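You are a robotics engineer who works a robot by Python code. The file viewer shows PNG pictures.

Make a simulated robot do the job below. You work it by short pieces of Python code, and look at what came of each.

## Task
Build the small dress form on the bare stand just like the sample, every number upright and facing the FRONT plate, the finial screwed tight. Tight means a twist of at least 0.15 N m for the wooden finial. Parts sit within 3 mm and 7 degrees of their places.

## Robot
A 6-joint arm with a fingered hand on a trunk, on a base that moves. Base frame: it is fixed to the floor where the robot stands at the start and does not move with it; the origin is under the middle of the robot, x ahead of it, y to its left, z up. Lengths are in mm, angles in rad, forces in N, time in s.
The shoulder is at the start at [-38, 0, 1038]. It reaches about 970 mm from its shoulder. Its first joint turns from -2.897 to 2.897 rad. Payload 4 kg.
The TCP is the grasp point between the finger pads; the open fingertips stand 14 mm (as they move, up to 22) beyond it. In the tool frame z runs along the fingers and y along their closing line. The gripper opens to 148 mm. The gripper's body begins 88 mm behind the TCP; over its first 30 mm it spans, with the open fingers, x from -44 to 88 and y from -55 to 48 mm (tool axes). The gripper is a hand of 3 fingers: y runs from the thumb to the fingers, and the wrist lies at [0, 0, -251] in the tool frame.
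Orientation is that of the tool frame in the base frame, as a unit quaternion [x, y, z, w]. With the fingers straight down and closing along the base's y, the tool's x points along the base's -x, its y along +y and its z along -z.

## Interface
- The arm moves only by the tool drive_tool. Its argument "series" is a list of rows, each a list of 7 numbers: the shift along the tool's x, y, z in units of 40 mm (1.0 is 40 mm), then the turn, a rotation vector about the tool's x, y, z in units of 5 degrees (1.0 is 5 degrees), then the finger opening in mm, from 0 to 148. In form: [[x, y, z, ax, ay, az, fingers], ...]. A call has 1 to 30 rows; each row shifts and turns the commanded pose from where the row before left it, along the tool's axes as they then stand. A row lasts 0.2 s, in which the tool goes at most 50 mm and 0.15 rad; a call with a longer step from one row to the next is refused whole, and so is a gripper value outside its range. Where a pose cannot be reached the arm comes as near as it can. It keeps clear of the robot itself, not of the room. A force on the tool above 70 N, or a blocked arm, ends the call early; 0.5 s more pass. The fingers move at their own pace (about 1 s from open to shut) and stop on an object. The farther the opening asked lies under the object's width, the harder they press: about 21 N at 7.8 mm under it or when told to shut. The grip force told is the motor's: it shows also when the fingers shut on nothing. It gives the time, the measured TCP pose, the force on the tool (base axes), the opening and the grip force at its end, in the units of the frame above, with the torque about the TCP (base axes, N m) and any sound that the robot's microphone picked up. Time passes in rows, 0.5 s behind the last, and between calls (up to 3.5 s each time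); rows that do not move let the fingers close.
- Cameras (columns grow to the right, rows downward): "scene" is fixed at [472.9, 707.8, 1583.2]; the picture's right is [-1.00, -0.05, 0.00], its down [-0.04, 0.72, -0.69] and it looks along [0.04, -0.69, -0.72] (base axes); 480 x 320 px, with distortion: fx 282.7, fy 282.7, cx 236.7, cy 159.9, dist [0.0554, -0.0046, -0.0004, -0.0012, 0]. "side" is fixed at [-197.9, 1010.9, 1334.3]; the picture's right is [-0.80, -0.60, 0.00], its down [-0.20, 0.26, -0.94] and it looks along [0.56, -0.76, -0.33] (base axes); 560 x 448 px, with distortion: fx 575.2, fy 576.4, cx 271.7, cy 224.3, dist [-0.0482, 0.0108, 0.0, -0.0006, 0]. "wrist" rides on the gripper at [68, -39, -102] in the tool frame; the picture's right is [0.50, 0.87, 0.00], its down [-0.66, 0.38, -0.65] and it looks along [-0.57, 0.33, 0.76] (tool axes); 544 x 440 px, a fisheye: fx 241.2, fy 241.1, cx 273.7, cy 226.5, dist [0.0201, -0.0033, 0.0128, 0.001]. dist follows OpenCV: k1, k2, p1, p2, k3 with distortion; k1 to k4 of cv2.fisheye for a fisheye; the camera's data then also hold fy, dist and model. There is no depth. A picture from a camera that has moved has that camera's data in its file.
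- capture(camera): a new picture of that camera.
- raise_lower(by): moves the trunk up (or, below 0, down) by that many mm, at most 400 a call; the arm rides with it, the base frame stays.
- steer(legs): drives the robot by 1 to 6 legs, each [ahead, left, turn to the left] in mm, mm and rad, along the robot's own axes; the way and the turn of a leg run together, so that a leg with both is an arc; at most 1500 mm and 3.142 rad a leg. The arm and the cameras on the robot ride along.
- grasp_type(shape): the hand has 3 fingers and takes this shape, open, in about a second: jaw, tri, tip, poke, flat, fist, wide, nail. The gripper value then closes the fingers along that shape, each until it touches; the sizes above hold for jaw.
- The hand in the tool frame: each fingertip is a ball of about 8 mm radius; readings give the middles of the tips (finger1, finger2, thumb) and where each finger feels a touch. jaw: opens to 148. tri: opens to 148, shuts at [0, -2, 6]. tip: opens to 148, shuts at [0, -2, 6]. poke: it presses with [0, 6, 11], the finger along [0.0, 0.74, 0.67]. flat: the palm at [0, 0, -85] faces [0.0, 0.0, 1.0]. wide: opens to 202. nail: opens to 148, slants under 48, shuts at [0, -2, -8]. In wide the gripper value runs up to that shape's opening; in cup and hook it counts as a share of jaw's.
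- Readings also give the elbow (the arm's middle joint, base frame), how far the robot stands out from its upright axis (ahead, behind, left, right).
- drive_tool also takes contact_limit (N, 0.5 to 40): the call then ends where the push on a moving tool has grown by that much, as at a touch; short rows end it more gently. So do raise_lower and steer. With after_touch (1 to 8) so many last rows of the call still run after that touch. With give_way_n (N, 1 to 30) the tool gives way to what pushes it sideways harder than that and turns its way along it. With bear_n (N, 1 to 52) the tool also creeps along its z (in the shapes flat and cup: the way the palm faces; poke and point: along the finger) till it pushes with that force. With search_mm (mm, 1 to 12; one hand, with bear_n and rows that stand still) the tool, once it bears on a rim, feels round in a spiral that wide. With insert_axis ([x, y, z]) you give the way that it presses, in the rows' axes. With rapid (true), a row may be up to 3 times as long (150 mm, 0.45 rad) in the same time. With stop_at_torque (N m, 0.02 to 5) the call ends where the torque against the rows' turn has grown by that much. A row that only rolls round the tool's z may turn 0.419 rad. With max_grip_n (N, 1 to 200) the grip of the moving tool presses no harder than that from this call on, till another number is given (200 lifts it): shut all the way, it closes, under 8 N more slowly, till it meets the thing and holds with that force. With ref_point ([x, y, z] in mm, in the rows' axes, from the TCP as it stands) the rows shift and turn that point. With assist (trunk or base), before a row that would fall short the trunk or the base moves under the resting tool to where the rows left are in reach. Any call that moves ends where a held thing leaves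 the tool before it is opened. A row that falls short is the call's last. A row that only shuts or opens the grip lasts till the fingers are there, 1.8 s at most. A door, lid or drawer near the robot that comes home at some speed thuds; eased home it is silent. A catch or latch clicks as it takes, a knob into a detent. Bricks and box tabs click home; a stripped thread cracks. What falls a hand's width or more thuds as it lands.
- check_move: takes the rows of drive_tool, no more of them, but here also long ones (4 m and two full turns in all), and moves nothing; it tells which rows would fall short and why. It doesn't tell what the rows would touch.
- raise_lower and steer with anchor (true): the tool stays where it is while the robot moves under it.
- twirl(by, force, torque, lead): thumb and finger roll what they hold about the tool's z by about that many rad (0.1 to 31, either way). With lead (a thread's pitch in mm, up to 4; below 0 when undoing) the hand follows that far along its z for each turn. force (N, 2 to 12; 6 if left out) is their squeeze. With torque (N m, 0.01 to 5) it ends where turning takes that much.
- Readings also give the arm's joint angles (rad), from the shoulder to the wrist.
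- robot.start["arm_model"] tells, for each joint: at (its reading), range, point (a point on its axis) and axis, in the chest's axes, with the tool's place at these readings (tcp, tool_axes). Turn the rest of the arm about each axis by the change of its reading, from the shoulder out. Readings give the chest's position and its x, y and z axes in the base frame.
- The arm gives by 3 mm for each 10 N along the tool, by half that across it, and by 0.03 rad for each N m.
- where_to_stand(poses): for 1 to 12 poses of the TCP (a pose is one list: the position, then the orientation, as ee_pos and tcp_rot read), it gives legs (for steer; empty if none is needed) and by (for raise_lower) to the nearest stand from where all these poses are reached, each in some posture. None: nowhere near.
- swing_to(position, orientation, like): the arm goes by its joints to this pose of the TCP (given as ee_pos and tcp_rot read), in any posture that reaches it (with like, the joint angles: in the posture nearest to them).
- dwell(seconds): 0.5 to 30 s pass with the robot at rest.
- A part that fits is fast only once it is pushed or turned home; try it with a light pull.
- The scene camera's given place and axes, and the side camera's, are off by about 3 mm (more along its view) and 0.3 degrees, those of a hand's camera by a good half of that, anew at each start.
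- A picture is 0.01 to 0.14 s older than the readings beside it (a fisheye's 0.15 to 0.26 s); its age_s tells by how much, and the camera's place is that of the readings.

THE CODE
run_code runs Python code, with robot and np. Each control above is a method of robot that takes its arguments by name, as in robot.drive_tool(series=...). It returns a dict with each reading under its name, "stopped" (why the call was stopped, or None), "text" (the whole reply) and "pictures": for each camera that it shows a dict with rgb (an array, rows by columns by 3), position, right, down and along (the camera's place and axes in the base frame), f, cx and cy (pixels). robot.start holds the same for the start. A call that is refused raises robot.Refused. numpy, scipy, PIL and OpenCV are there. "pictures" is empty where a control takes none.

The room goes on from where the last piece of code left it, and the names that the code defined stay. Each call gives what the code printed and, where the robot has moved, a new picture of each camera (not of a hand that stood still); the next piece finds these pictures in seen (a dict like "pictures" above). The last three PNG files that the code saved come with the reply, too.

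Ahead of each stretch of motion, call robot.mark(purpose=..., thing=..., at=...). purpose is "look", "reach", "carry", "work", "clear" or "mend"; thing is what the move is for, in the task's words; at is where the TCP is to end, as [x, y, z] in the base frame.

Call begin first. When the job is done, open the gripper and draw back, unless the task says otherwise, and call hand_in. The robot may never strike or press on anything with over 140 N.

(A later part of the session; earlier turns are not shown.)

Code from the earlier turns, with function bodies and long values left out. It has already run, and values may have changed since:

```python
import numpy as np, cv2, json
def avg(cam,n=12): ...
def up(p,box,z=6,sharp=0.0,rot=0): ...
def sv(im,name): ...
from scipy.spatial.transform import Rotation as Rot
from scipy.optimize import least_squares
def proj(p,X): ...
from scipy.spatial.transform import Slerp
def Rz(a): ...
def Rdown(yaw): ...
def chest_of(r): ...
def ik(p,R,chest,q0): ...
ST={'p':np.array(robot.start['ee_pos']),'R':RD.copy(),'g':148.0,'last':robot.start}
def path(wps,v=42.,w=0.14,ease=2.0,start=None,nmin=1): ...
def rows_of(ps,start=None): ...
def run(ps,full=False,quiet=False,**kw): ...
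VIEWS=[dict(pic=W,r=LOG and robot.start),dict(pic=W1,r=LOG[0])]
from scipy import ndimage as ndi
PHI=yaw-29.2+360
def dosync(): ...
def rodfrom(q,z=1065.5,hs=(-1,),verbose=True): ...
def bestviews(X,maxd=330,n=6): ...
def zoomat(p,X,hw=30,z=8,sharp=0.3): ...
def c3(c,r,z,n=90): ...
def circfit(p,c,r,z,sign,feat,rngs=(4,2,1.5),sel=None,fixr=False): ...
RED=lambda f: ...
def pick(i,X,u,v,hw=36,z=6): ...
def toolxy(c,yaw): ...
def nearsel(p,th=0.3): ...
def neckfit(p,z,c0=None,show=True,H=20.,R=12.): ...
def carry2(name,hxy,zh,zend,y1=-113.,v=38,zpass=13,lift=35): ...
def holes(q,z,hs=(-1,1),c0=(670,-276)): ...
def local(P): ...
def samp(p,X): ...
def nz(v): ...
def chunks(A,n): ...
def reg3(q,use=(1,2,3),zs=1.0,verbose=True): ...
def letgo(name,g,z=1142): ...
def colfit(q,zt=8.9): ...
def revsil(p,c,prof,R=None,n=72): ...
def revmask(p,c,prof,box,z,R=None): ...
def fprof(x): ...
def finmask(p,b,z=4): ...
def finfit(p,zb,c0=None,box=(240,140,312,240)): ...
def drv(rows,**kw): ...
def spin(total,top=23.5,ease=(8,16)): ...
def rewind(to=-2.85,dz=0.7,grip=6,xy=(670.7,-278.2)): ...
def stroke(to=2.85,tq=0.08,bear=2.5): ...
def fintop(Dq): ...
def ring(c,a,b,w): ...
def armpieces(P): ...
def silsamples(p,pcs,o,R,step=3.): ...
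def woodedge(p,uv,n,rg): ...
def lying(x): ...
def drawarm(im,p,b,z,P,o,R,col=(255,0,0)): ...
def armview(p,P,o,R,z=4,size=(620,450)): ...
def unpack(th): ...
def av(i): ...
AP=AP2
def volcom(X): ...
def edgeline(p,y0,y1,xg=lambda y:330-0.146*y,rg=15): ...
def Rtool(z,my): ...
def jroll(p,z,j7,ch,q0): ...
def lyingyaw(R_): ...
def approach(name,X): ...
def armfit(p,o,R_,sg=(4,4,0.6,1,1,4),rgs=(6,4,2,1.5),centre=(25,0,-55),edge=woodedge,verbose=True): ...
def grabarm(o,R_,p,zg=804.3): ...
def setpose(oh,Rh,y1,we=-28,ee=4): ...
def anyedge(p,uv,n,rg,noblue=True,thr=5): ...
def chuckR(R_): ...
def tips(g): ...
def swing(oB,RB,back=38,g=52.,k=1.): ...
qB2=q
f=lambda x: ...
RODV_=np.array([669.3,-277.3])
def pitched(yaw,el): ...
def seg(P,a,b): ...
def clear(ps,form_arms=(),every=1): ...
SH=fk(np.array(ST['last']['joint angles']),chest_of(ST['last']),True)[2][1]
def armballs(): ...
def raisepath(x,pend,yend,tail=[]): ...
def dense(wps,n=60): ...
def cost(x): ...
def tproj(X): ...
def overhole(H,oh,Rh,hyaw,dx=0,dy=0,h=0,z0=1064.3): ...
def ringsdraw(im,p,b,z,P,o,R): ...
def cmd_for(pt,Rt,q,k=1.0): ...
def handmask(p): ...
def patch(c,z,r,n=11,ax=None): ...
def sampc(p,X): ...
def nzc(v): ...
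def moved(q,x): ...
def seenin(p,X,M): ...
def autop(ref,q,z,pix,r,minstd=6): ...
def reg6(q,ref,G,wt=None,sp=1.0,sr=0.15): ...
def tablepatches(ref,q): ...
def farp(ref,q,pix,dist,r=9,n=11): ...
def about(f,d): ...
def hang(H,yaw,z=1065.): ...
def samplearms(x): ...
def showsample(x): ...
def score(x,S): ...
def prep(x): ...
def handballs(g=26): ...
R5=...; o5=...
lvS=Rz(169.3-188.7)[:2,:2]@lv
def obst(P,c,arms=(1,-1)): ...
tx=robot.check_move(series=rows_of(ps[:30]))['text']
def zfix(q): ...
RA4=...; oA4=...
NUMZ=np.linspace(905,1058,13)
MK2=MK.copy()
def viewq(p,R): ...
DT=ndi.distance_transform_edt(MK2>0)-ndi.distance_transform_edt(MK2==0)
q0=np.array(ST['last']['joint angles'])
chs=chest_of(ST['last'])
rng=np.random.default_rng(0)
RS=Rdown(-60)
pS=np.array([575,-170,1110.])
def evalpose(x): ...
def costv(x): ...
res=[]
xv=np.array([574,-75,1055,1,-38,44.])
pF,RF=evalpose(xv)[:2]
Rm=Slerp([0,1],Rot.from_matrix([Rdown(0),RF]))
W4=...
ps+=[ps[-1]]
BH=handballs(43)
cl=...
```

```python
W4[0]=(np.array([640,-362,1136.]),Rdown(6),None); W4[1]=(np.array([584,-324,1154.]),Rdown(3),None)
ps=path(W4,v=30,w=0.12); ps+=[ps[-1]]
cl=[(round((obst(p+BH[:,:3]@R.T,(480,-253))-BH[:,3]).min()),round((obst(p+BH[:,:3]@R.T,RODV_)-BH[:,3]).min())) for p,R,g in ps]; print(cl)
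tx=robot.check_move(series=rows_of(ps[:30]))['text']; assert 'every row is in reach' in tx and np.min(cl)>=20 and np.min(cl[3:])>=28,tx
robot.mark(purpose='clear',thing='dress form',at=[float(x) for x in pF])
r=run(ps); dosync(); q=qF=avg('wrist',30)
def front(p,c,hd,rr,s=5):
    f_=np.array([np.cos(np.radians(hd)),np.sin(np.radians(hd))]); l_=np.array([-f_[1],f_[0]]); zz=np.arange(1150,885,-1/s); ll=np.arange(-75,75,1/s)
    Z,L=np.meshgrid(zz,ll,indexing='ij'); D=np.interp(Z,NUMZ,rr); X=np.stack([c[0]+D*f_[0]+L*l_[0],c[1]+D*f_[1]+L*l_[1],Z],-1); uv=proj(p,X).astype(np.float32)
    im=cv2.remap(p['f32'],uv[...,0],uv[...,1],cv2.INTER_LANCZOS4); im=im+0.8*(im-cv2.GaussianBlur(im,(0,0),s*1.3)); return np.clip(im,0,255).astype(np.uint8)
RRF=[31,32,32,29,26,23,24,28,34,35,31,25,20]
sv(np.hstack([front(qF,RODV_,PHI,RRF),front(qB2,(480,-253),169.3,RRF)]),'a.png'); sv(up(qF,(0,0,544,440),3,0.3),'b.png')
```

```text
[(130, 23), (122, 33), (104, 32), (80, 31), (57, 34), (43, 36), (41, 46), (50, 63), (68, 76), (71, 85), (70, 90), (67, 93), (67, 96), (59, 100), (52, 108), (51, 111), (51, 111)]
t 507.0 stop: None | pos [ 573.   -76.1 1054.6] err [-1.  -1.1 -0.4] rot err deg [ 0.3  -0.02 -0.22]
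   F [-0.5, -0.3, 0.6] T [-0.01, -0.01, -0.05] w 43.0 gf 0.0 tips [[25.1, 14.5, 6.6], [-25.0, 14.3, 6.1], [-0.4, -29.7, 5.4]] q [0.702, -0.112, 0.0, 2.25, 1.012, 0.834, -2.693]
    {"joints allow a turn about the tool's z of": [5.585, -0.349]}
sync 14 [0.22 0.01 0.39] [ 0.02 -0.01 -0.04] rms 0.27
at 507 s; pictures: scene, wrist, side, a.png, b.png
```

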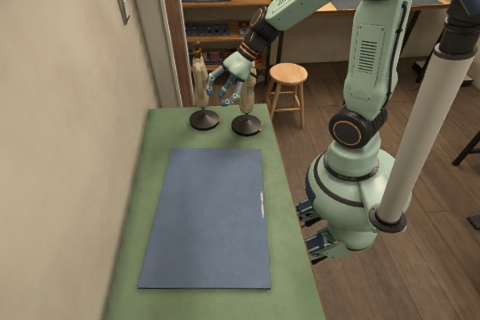

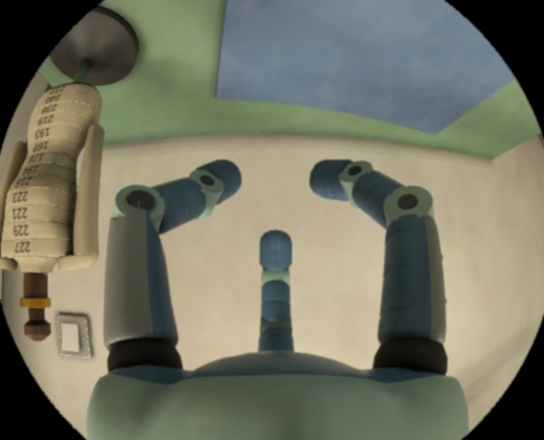

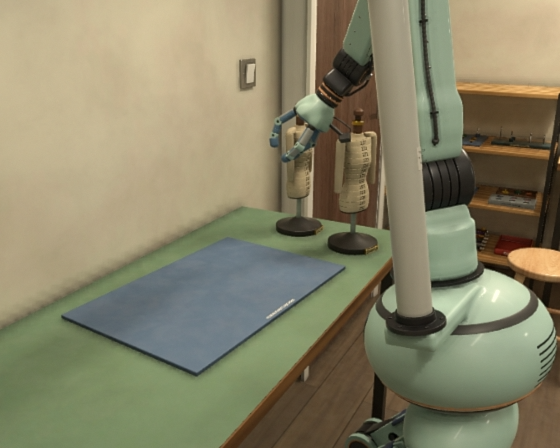

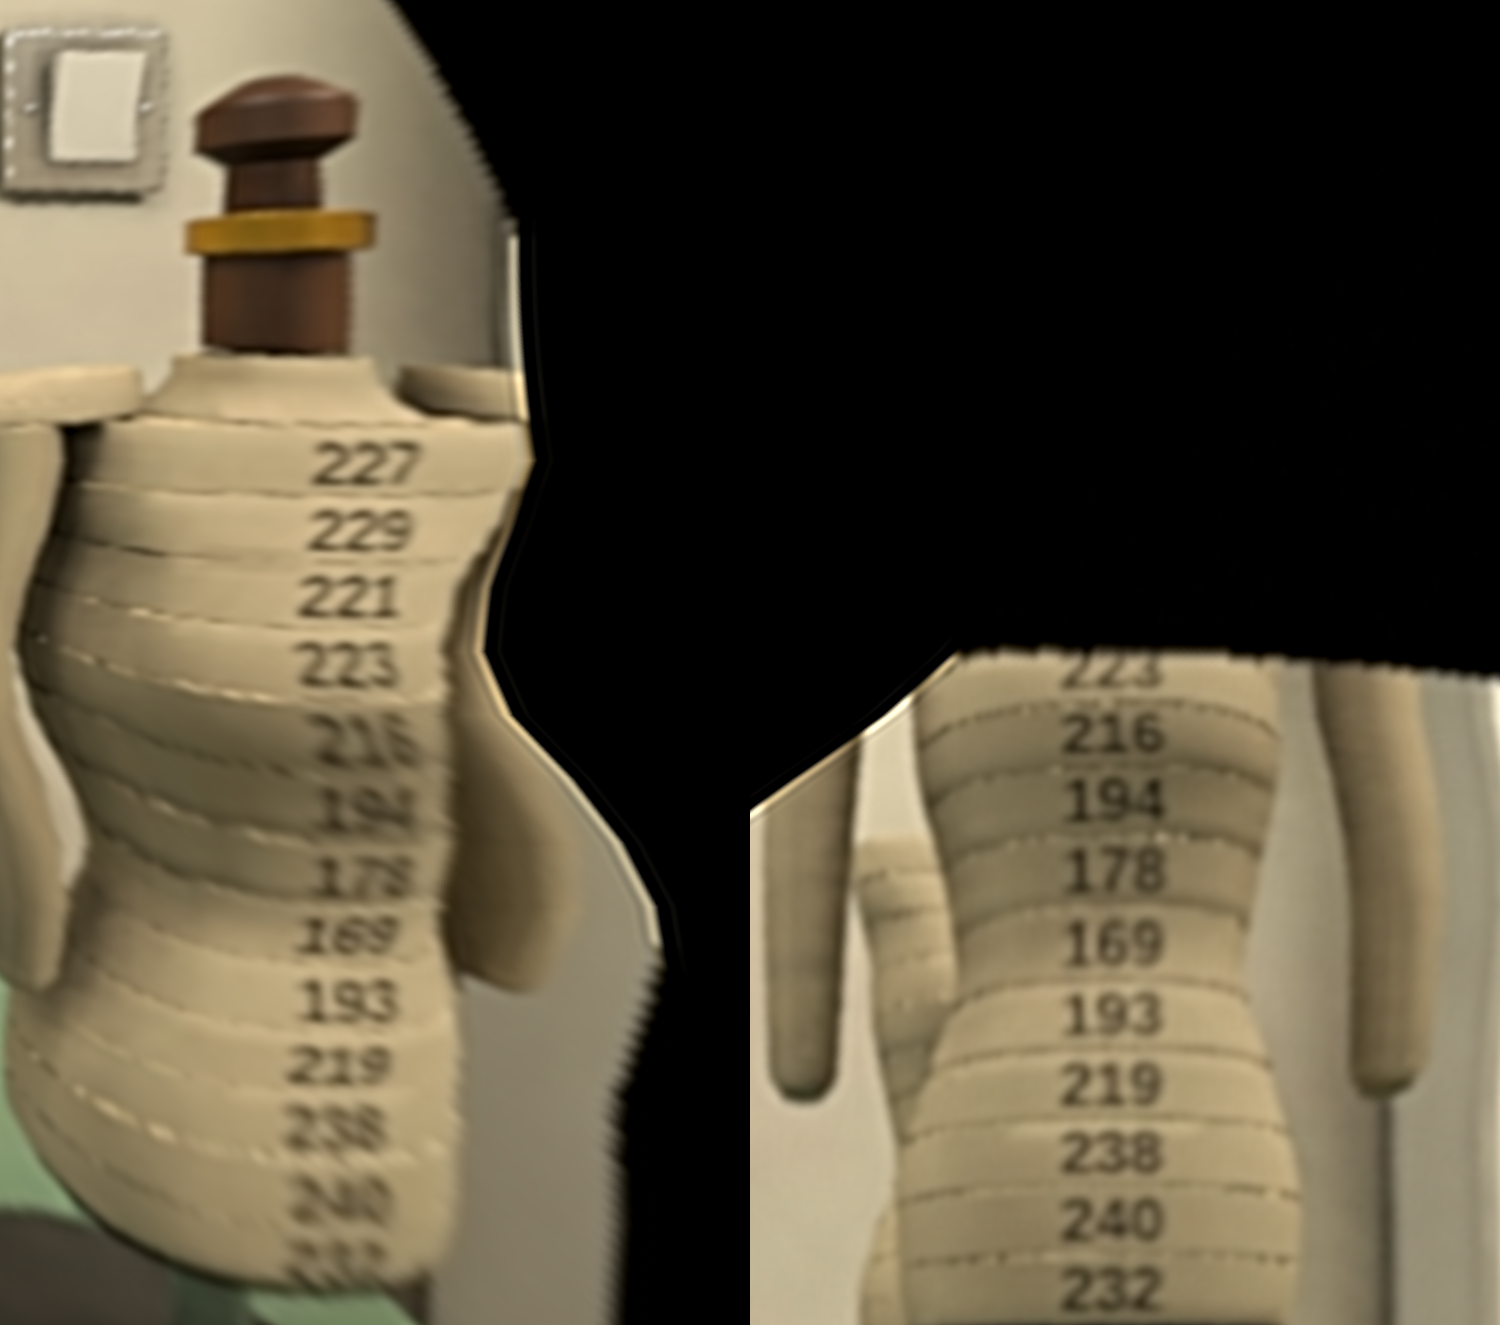

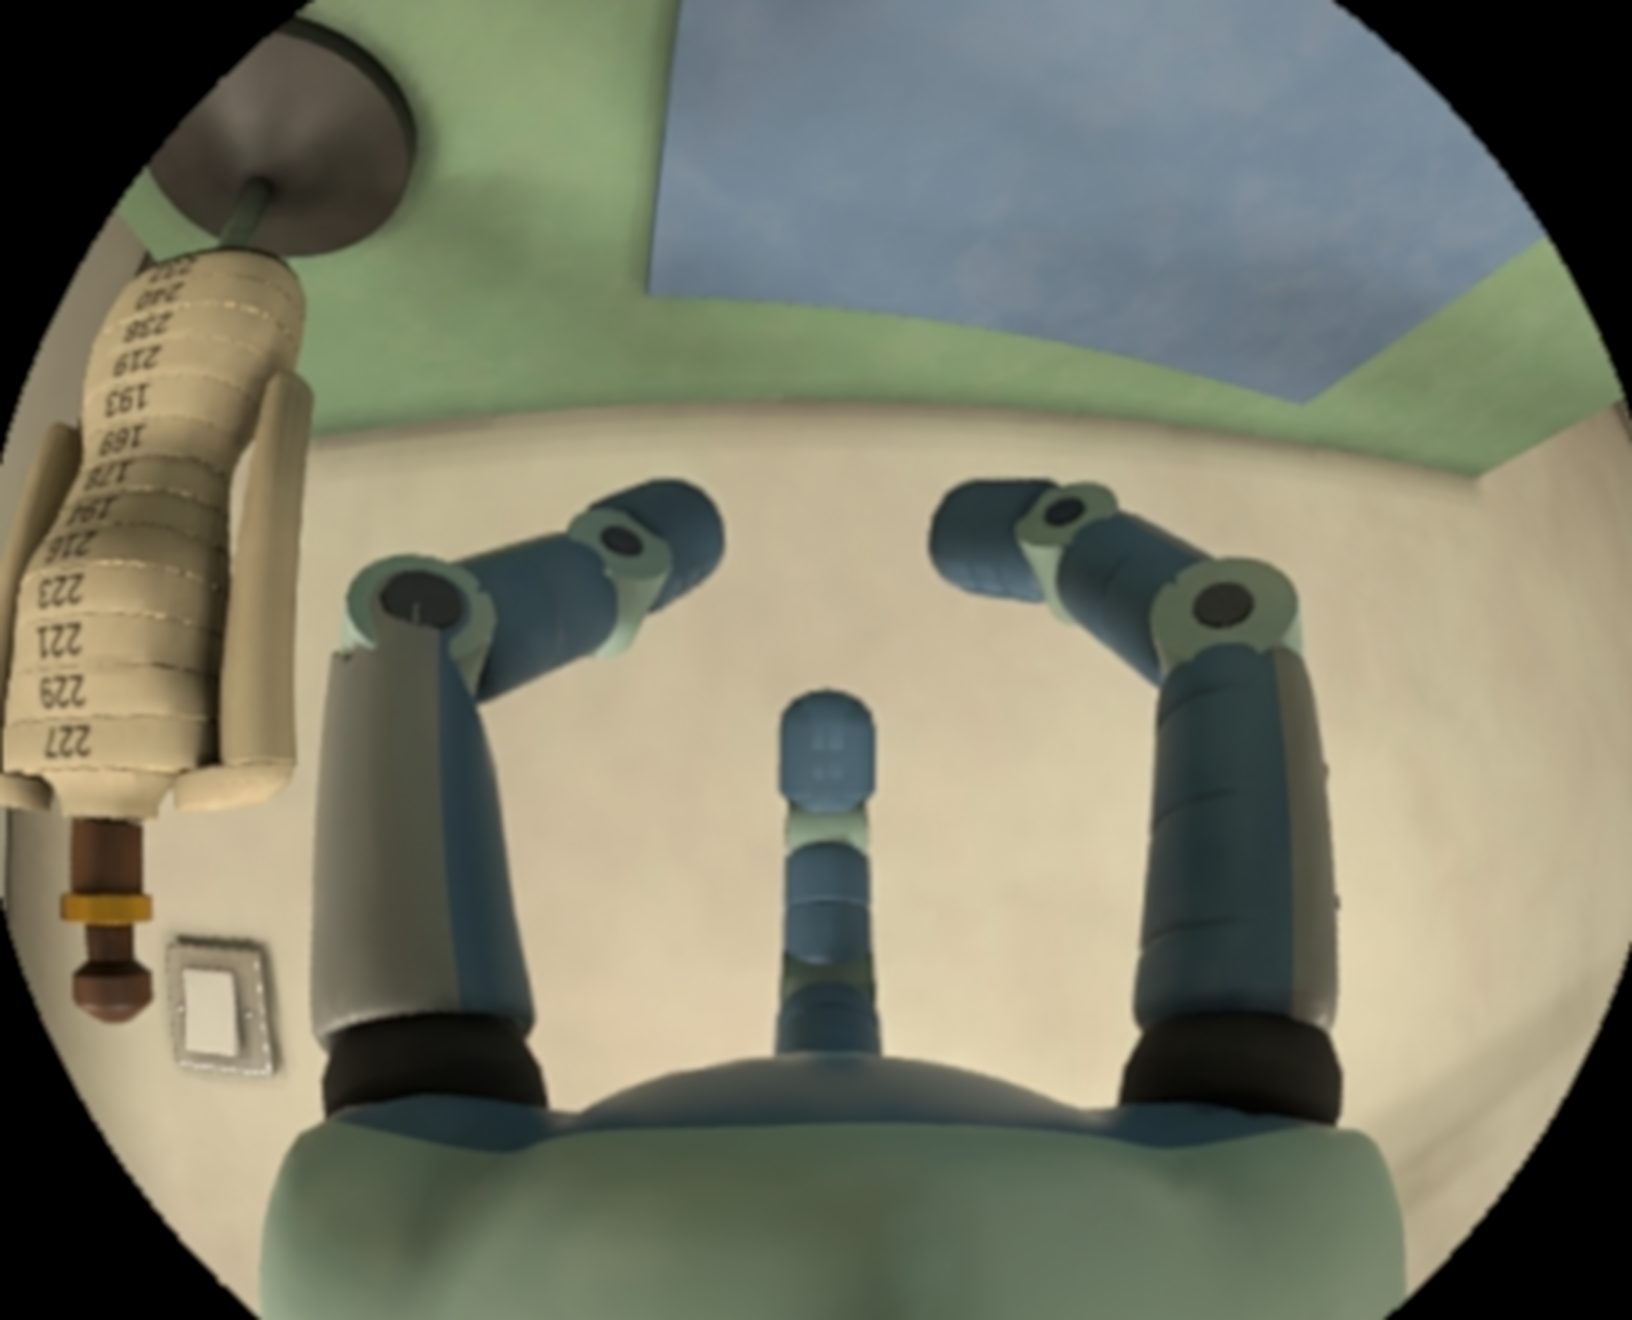

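```python
cands=[(i,v['pic']) for i,v in enumerate(VIEWS)]
NS=np.array([np.r_[np.array([480,-253])+rr*np.array([np.cos(np.radians(169.3)),np.sin(np.radians(169.3))]),z] for z,rr in zip(NUMZ[-3:],RRF[-3:])])
extra=[(k,v) for k,v in globals().items() if isinstance(v,dict) and 'f32' in v and 'position' in v and 'model' in v]
sc_=[]
for k,p in cands+extra:
    uv=proj(p,NS); v=p['position']-NS[1]; Hh,Ww=p['f32'].shape[:2]
    if uv.min()>3 and uv[:,0].max()<Ww-3 and uv[:,1].max()<Hh-3 and (v[:2]@[-0.98,0.19])/np.linalg.norm(v)>0.3:
        sc_.append((round(float(np.linalg.norm(proj(p,NS[1]+np.r_[18*lvS,0])-uv[1])),1),k,uv[1].round().tolist(),p))
sc_.sort(key=lambda o:-o[0]); print([o[:3] for o in sc_[:8]])
sv(np.hstack([front(o[3],(480,-253),169.3,RRF,s=4)[:,130:470] for o in sc_[:5]]),'a.png')
for H,yw,tl in (((666,-242),-171.3,5),((673.5,-314.4),8.7,4.7)):
    o_,R_=hang(np.array(H),yw,1066.5); print(proj(qF,o_))
b=(0,60,130,350); im=up(qF,b,5,0.4)
for o_,R_ in ((o5,R5),(oA4,RA4)): drawarm(im,qF,b,5,AP,o_,R_)
sv(np.ascontiguousarray(np.rot90(np.hstack([im,up(qF,b,5,0.4)]),2)),'b.png')
```

```text
[(22.3, 1, [355.0, 410.0]), (19.8, 115, [505.0, 17.0]), (19.8, 'qB4', [505.0, 17.0]), (14.1, 2, [122.0, 370.0]), (12.4, 0, [241.0, 302.0]), (12.4, 'W', [241.0, 302.0]), (4.7, 'Dc', [364.0, 148.0]), (4.7, 'D5', [364.0, 147.0])]
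[ 64.18 259.79]
[ 10.18 260.3 ]
at 507 s; pictures: a.png, b.png
```

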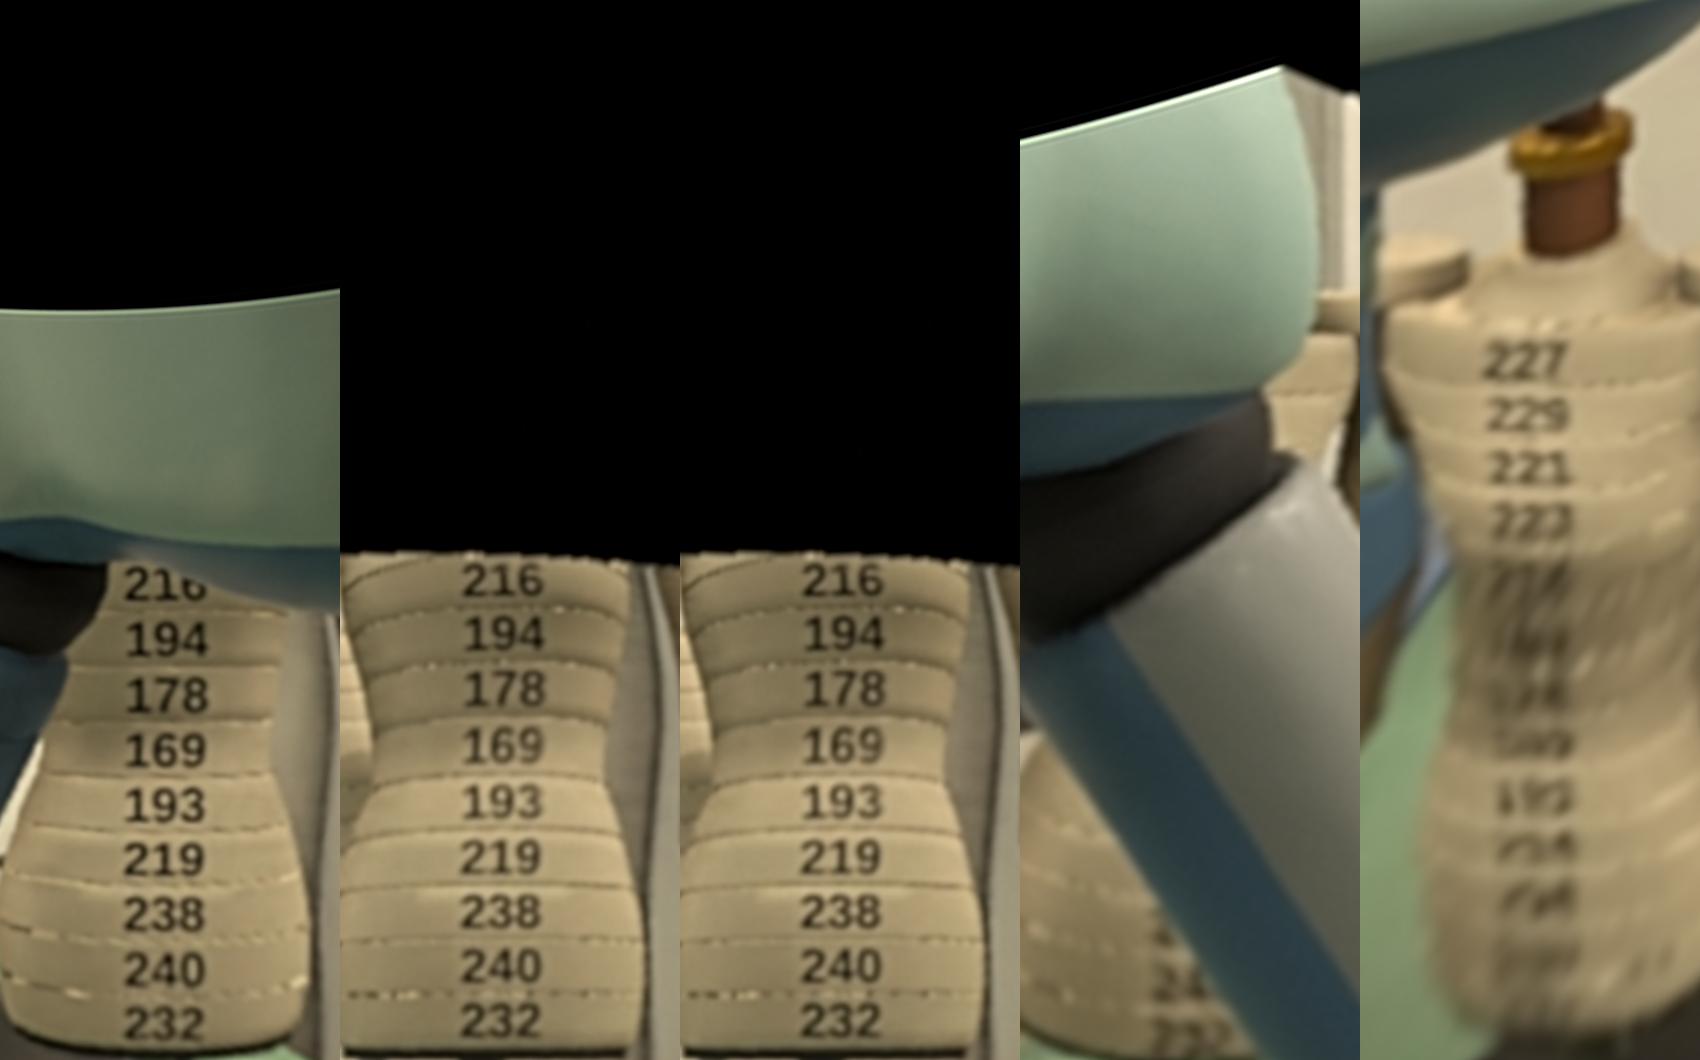

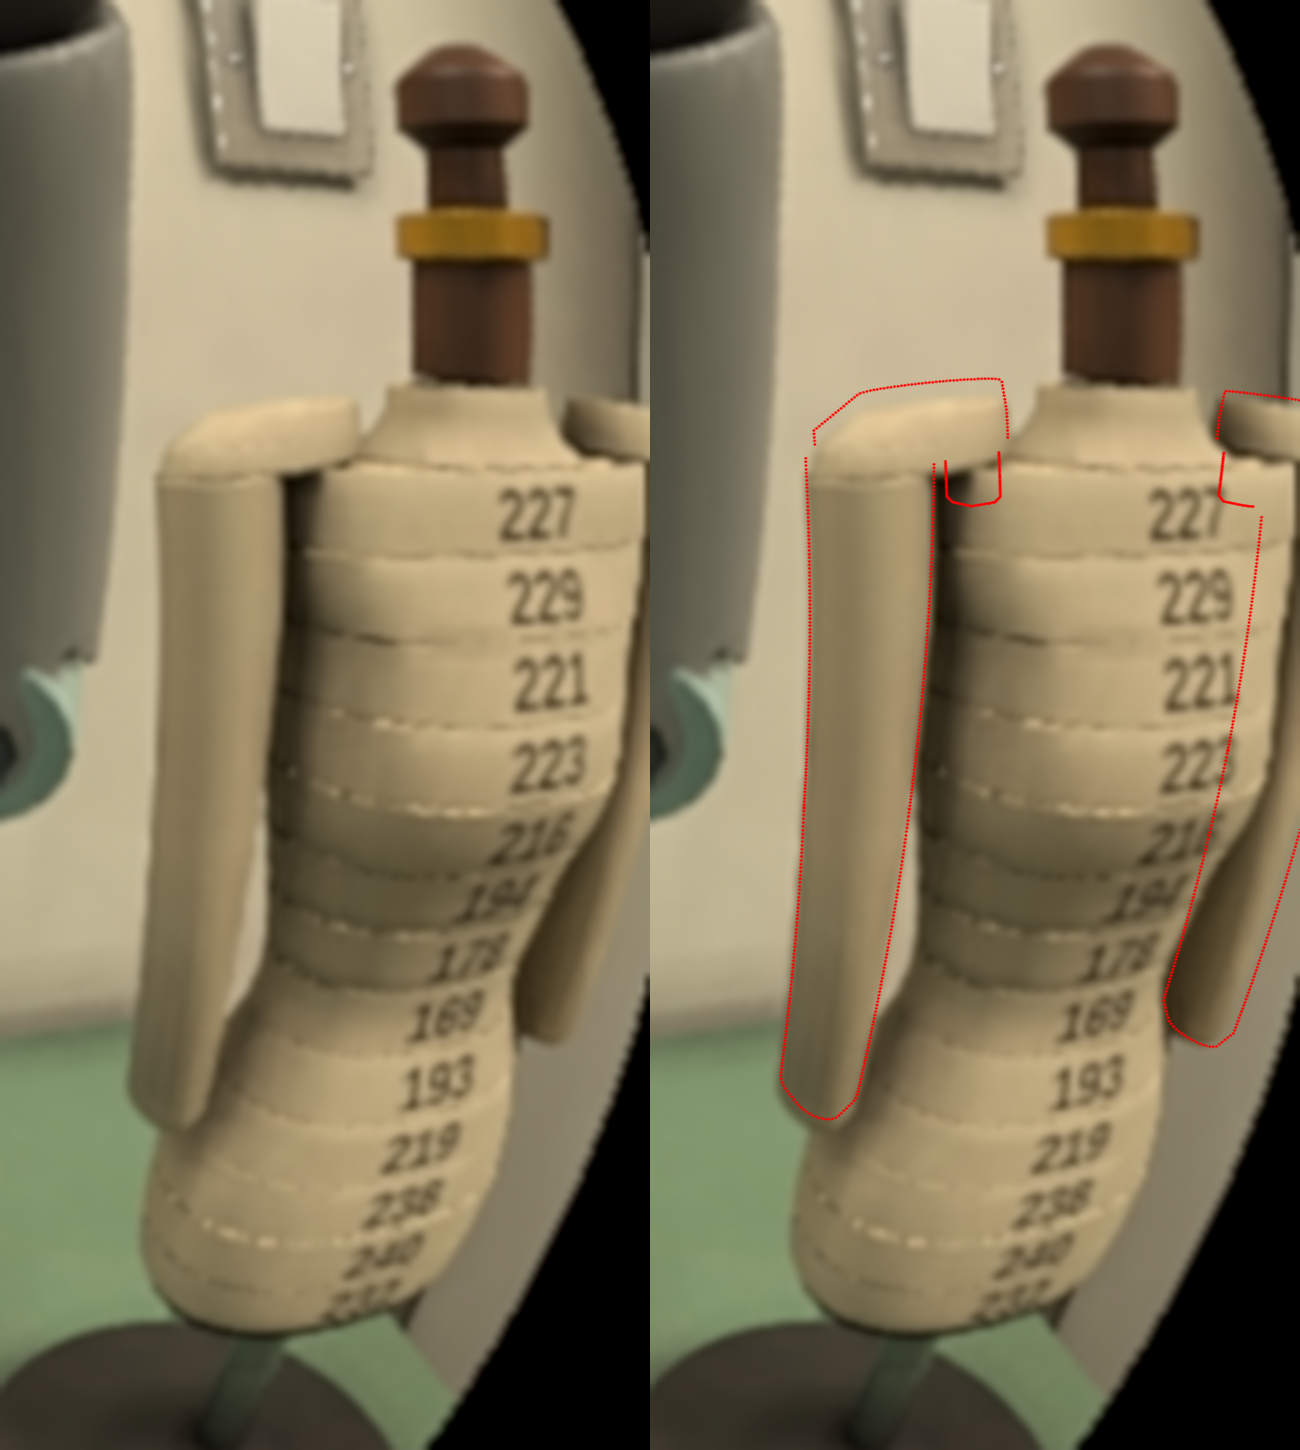

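Request:
hand_in()

```text
Handed in.
```

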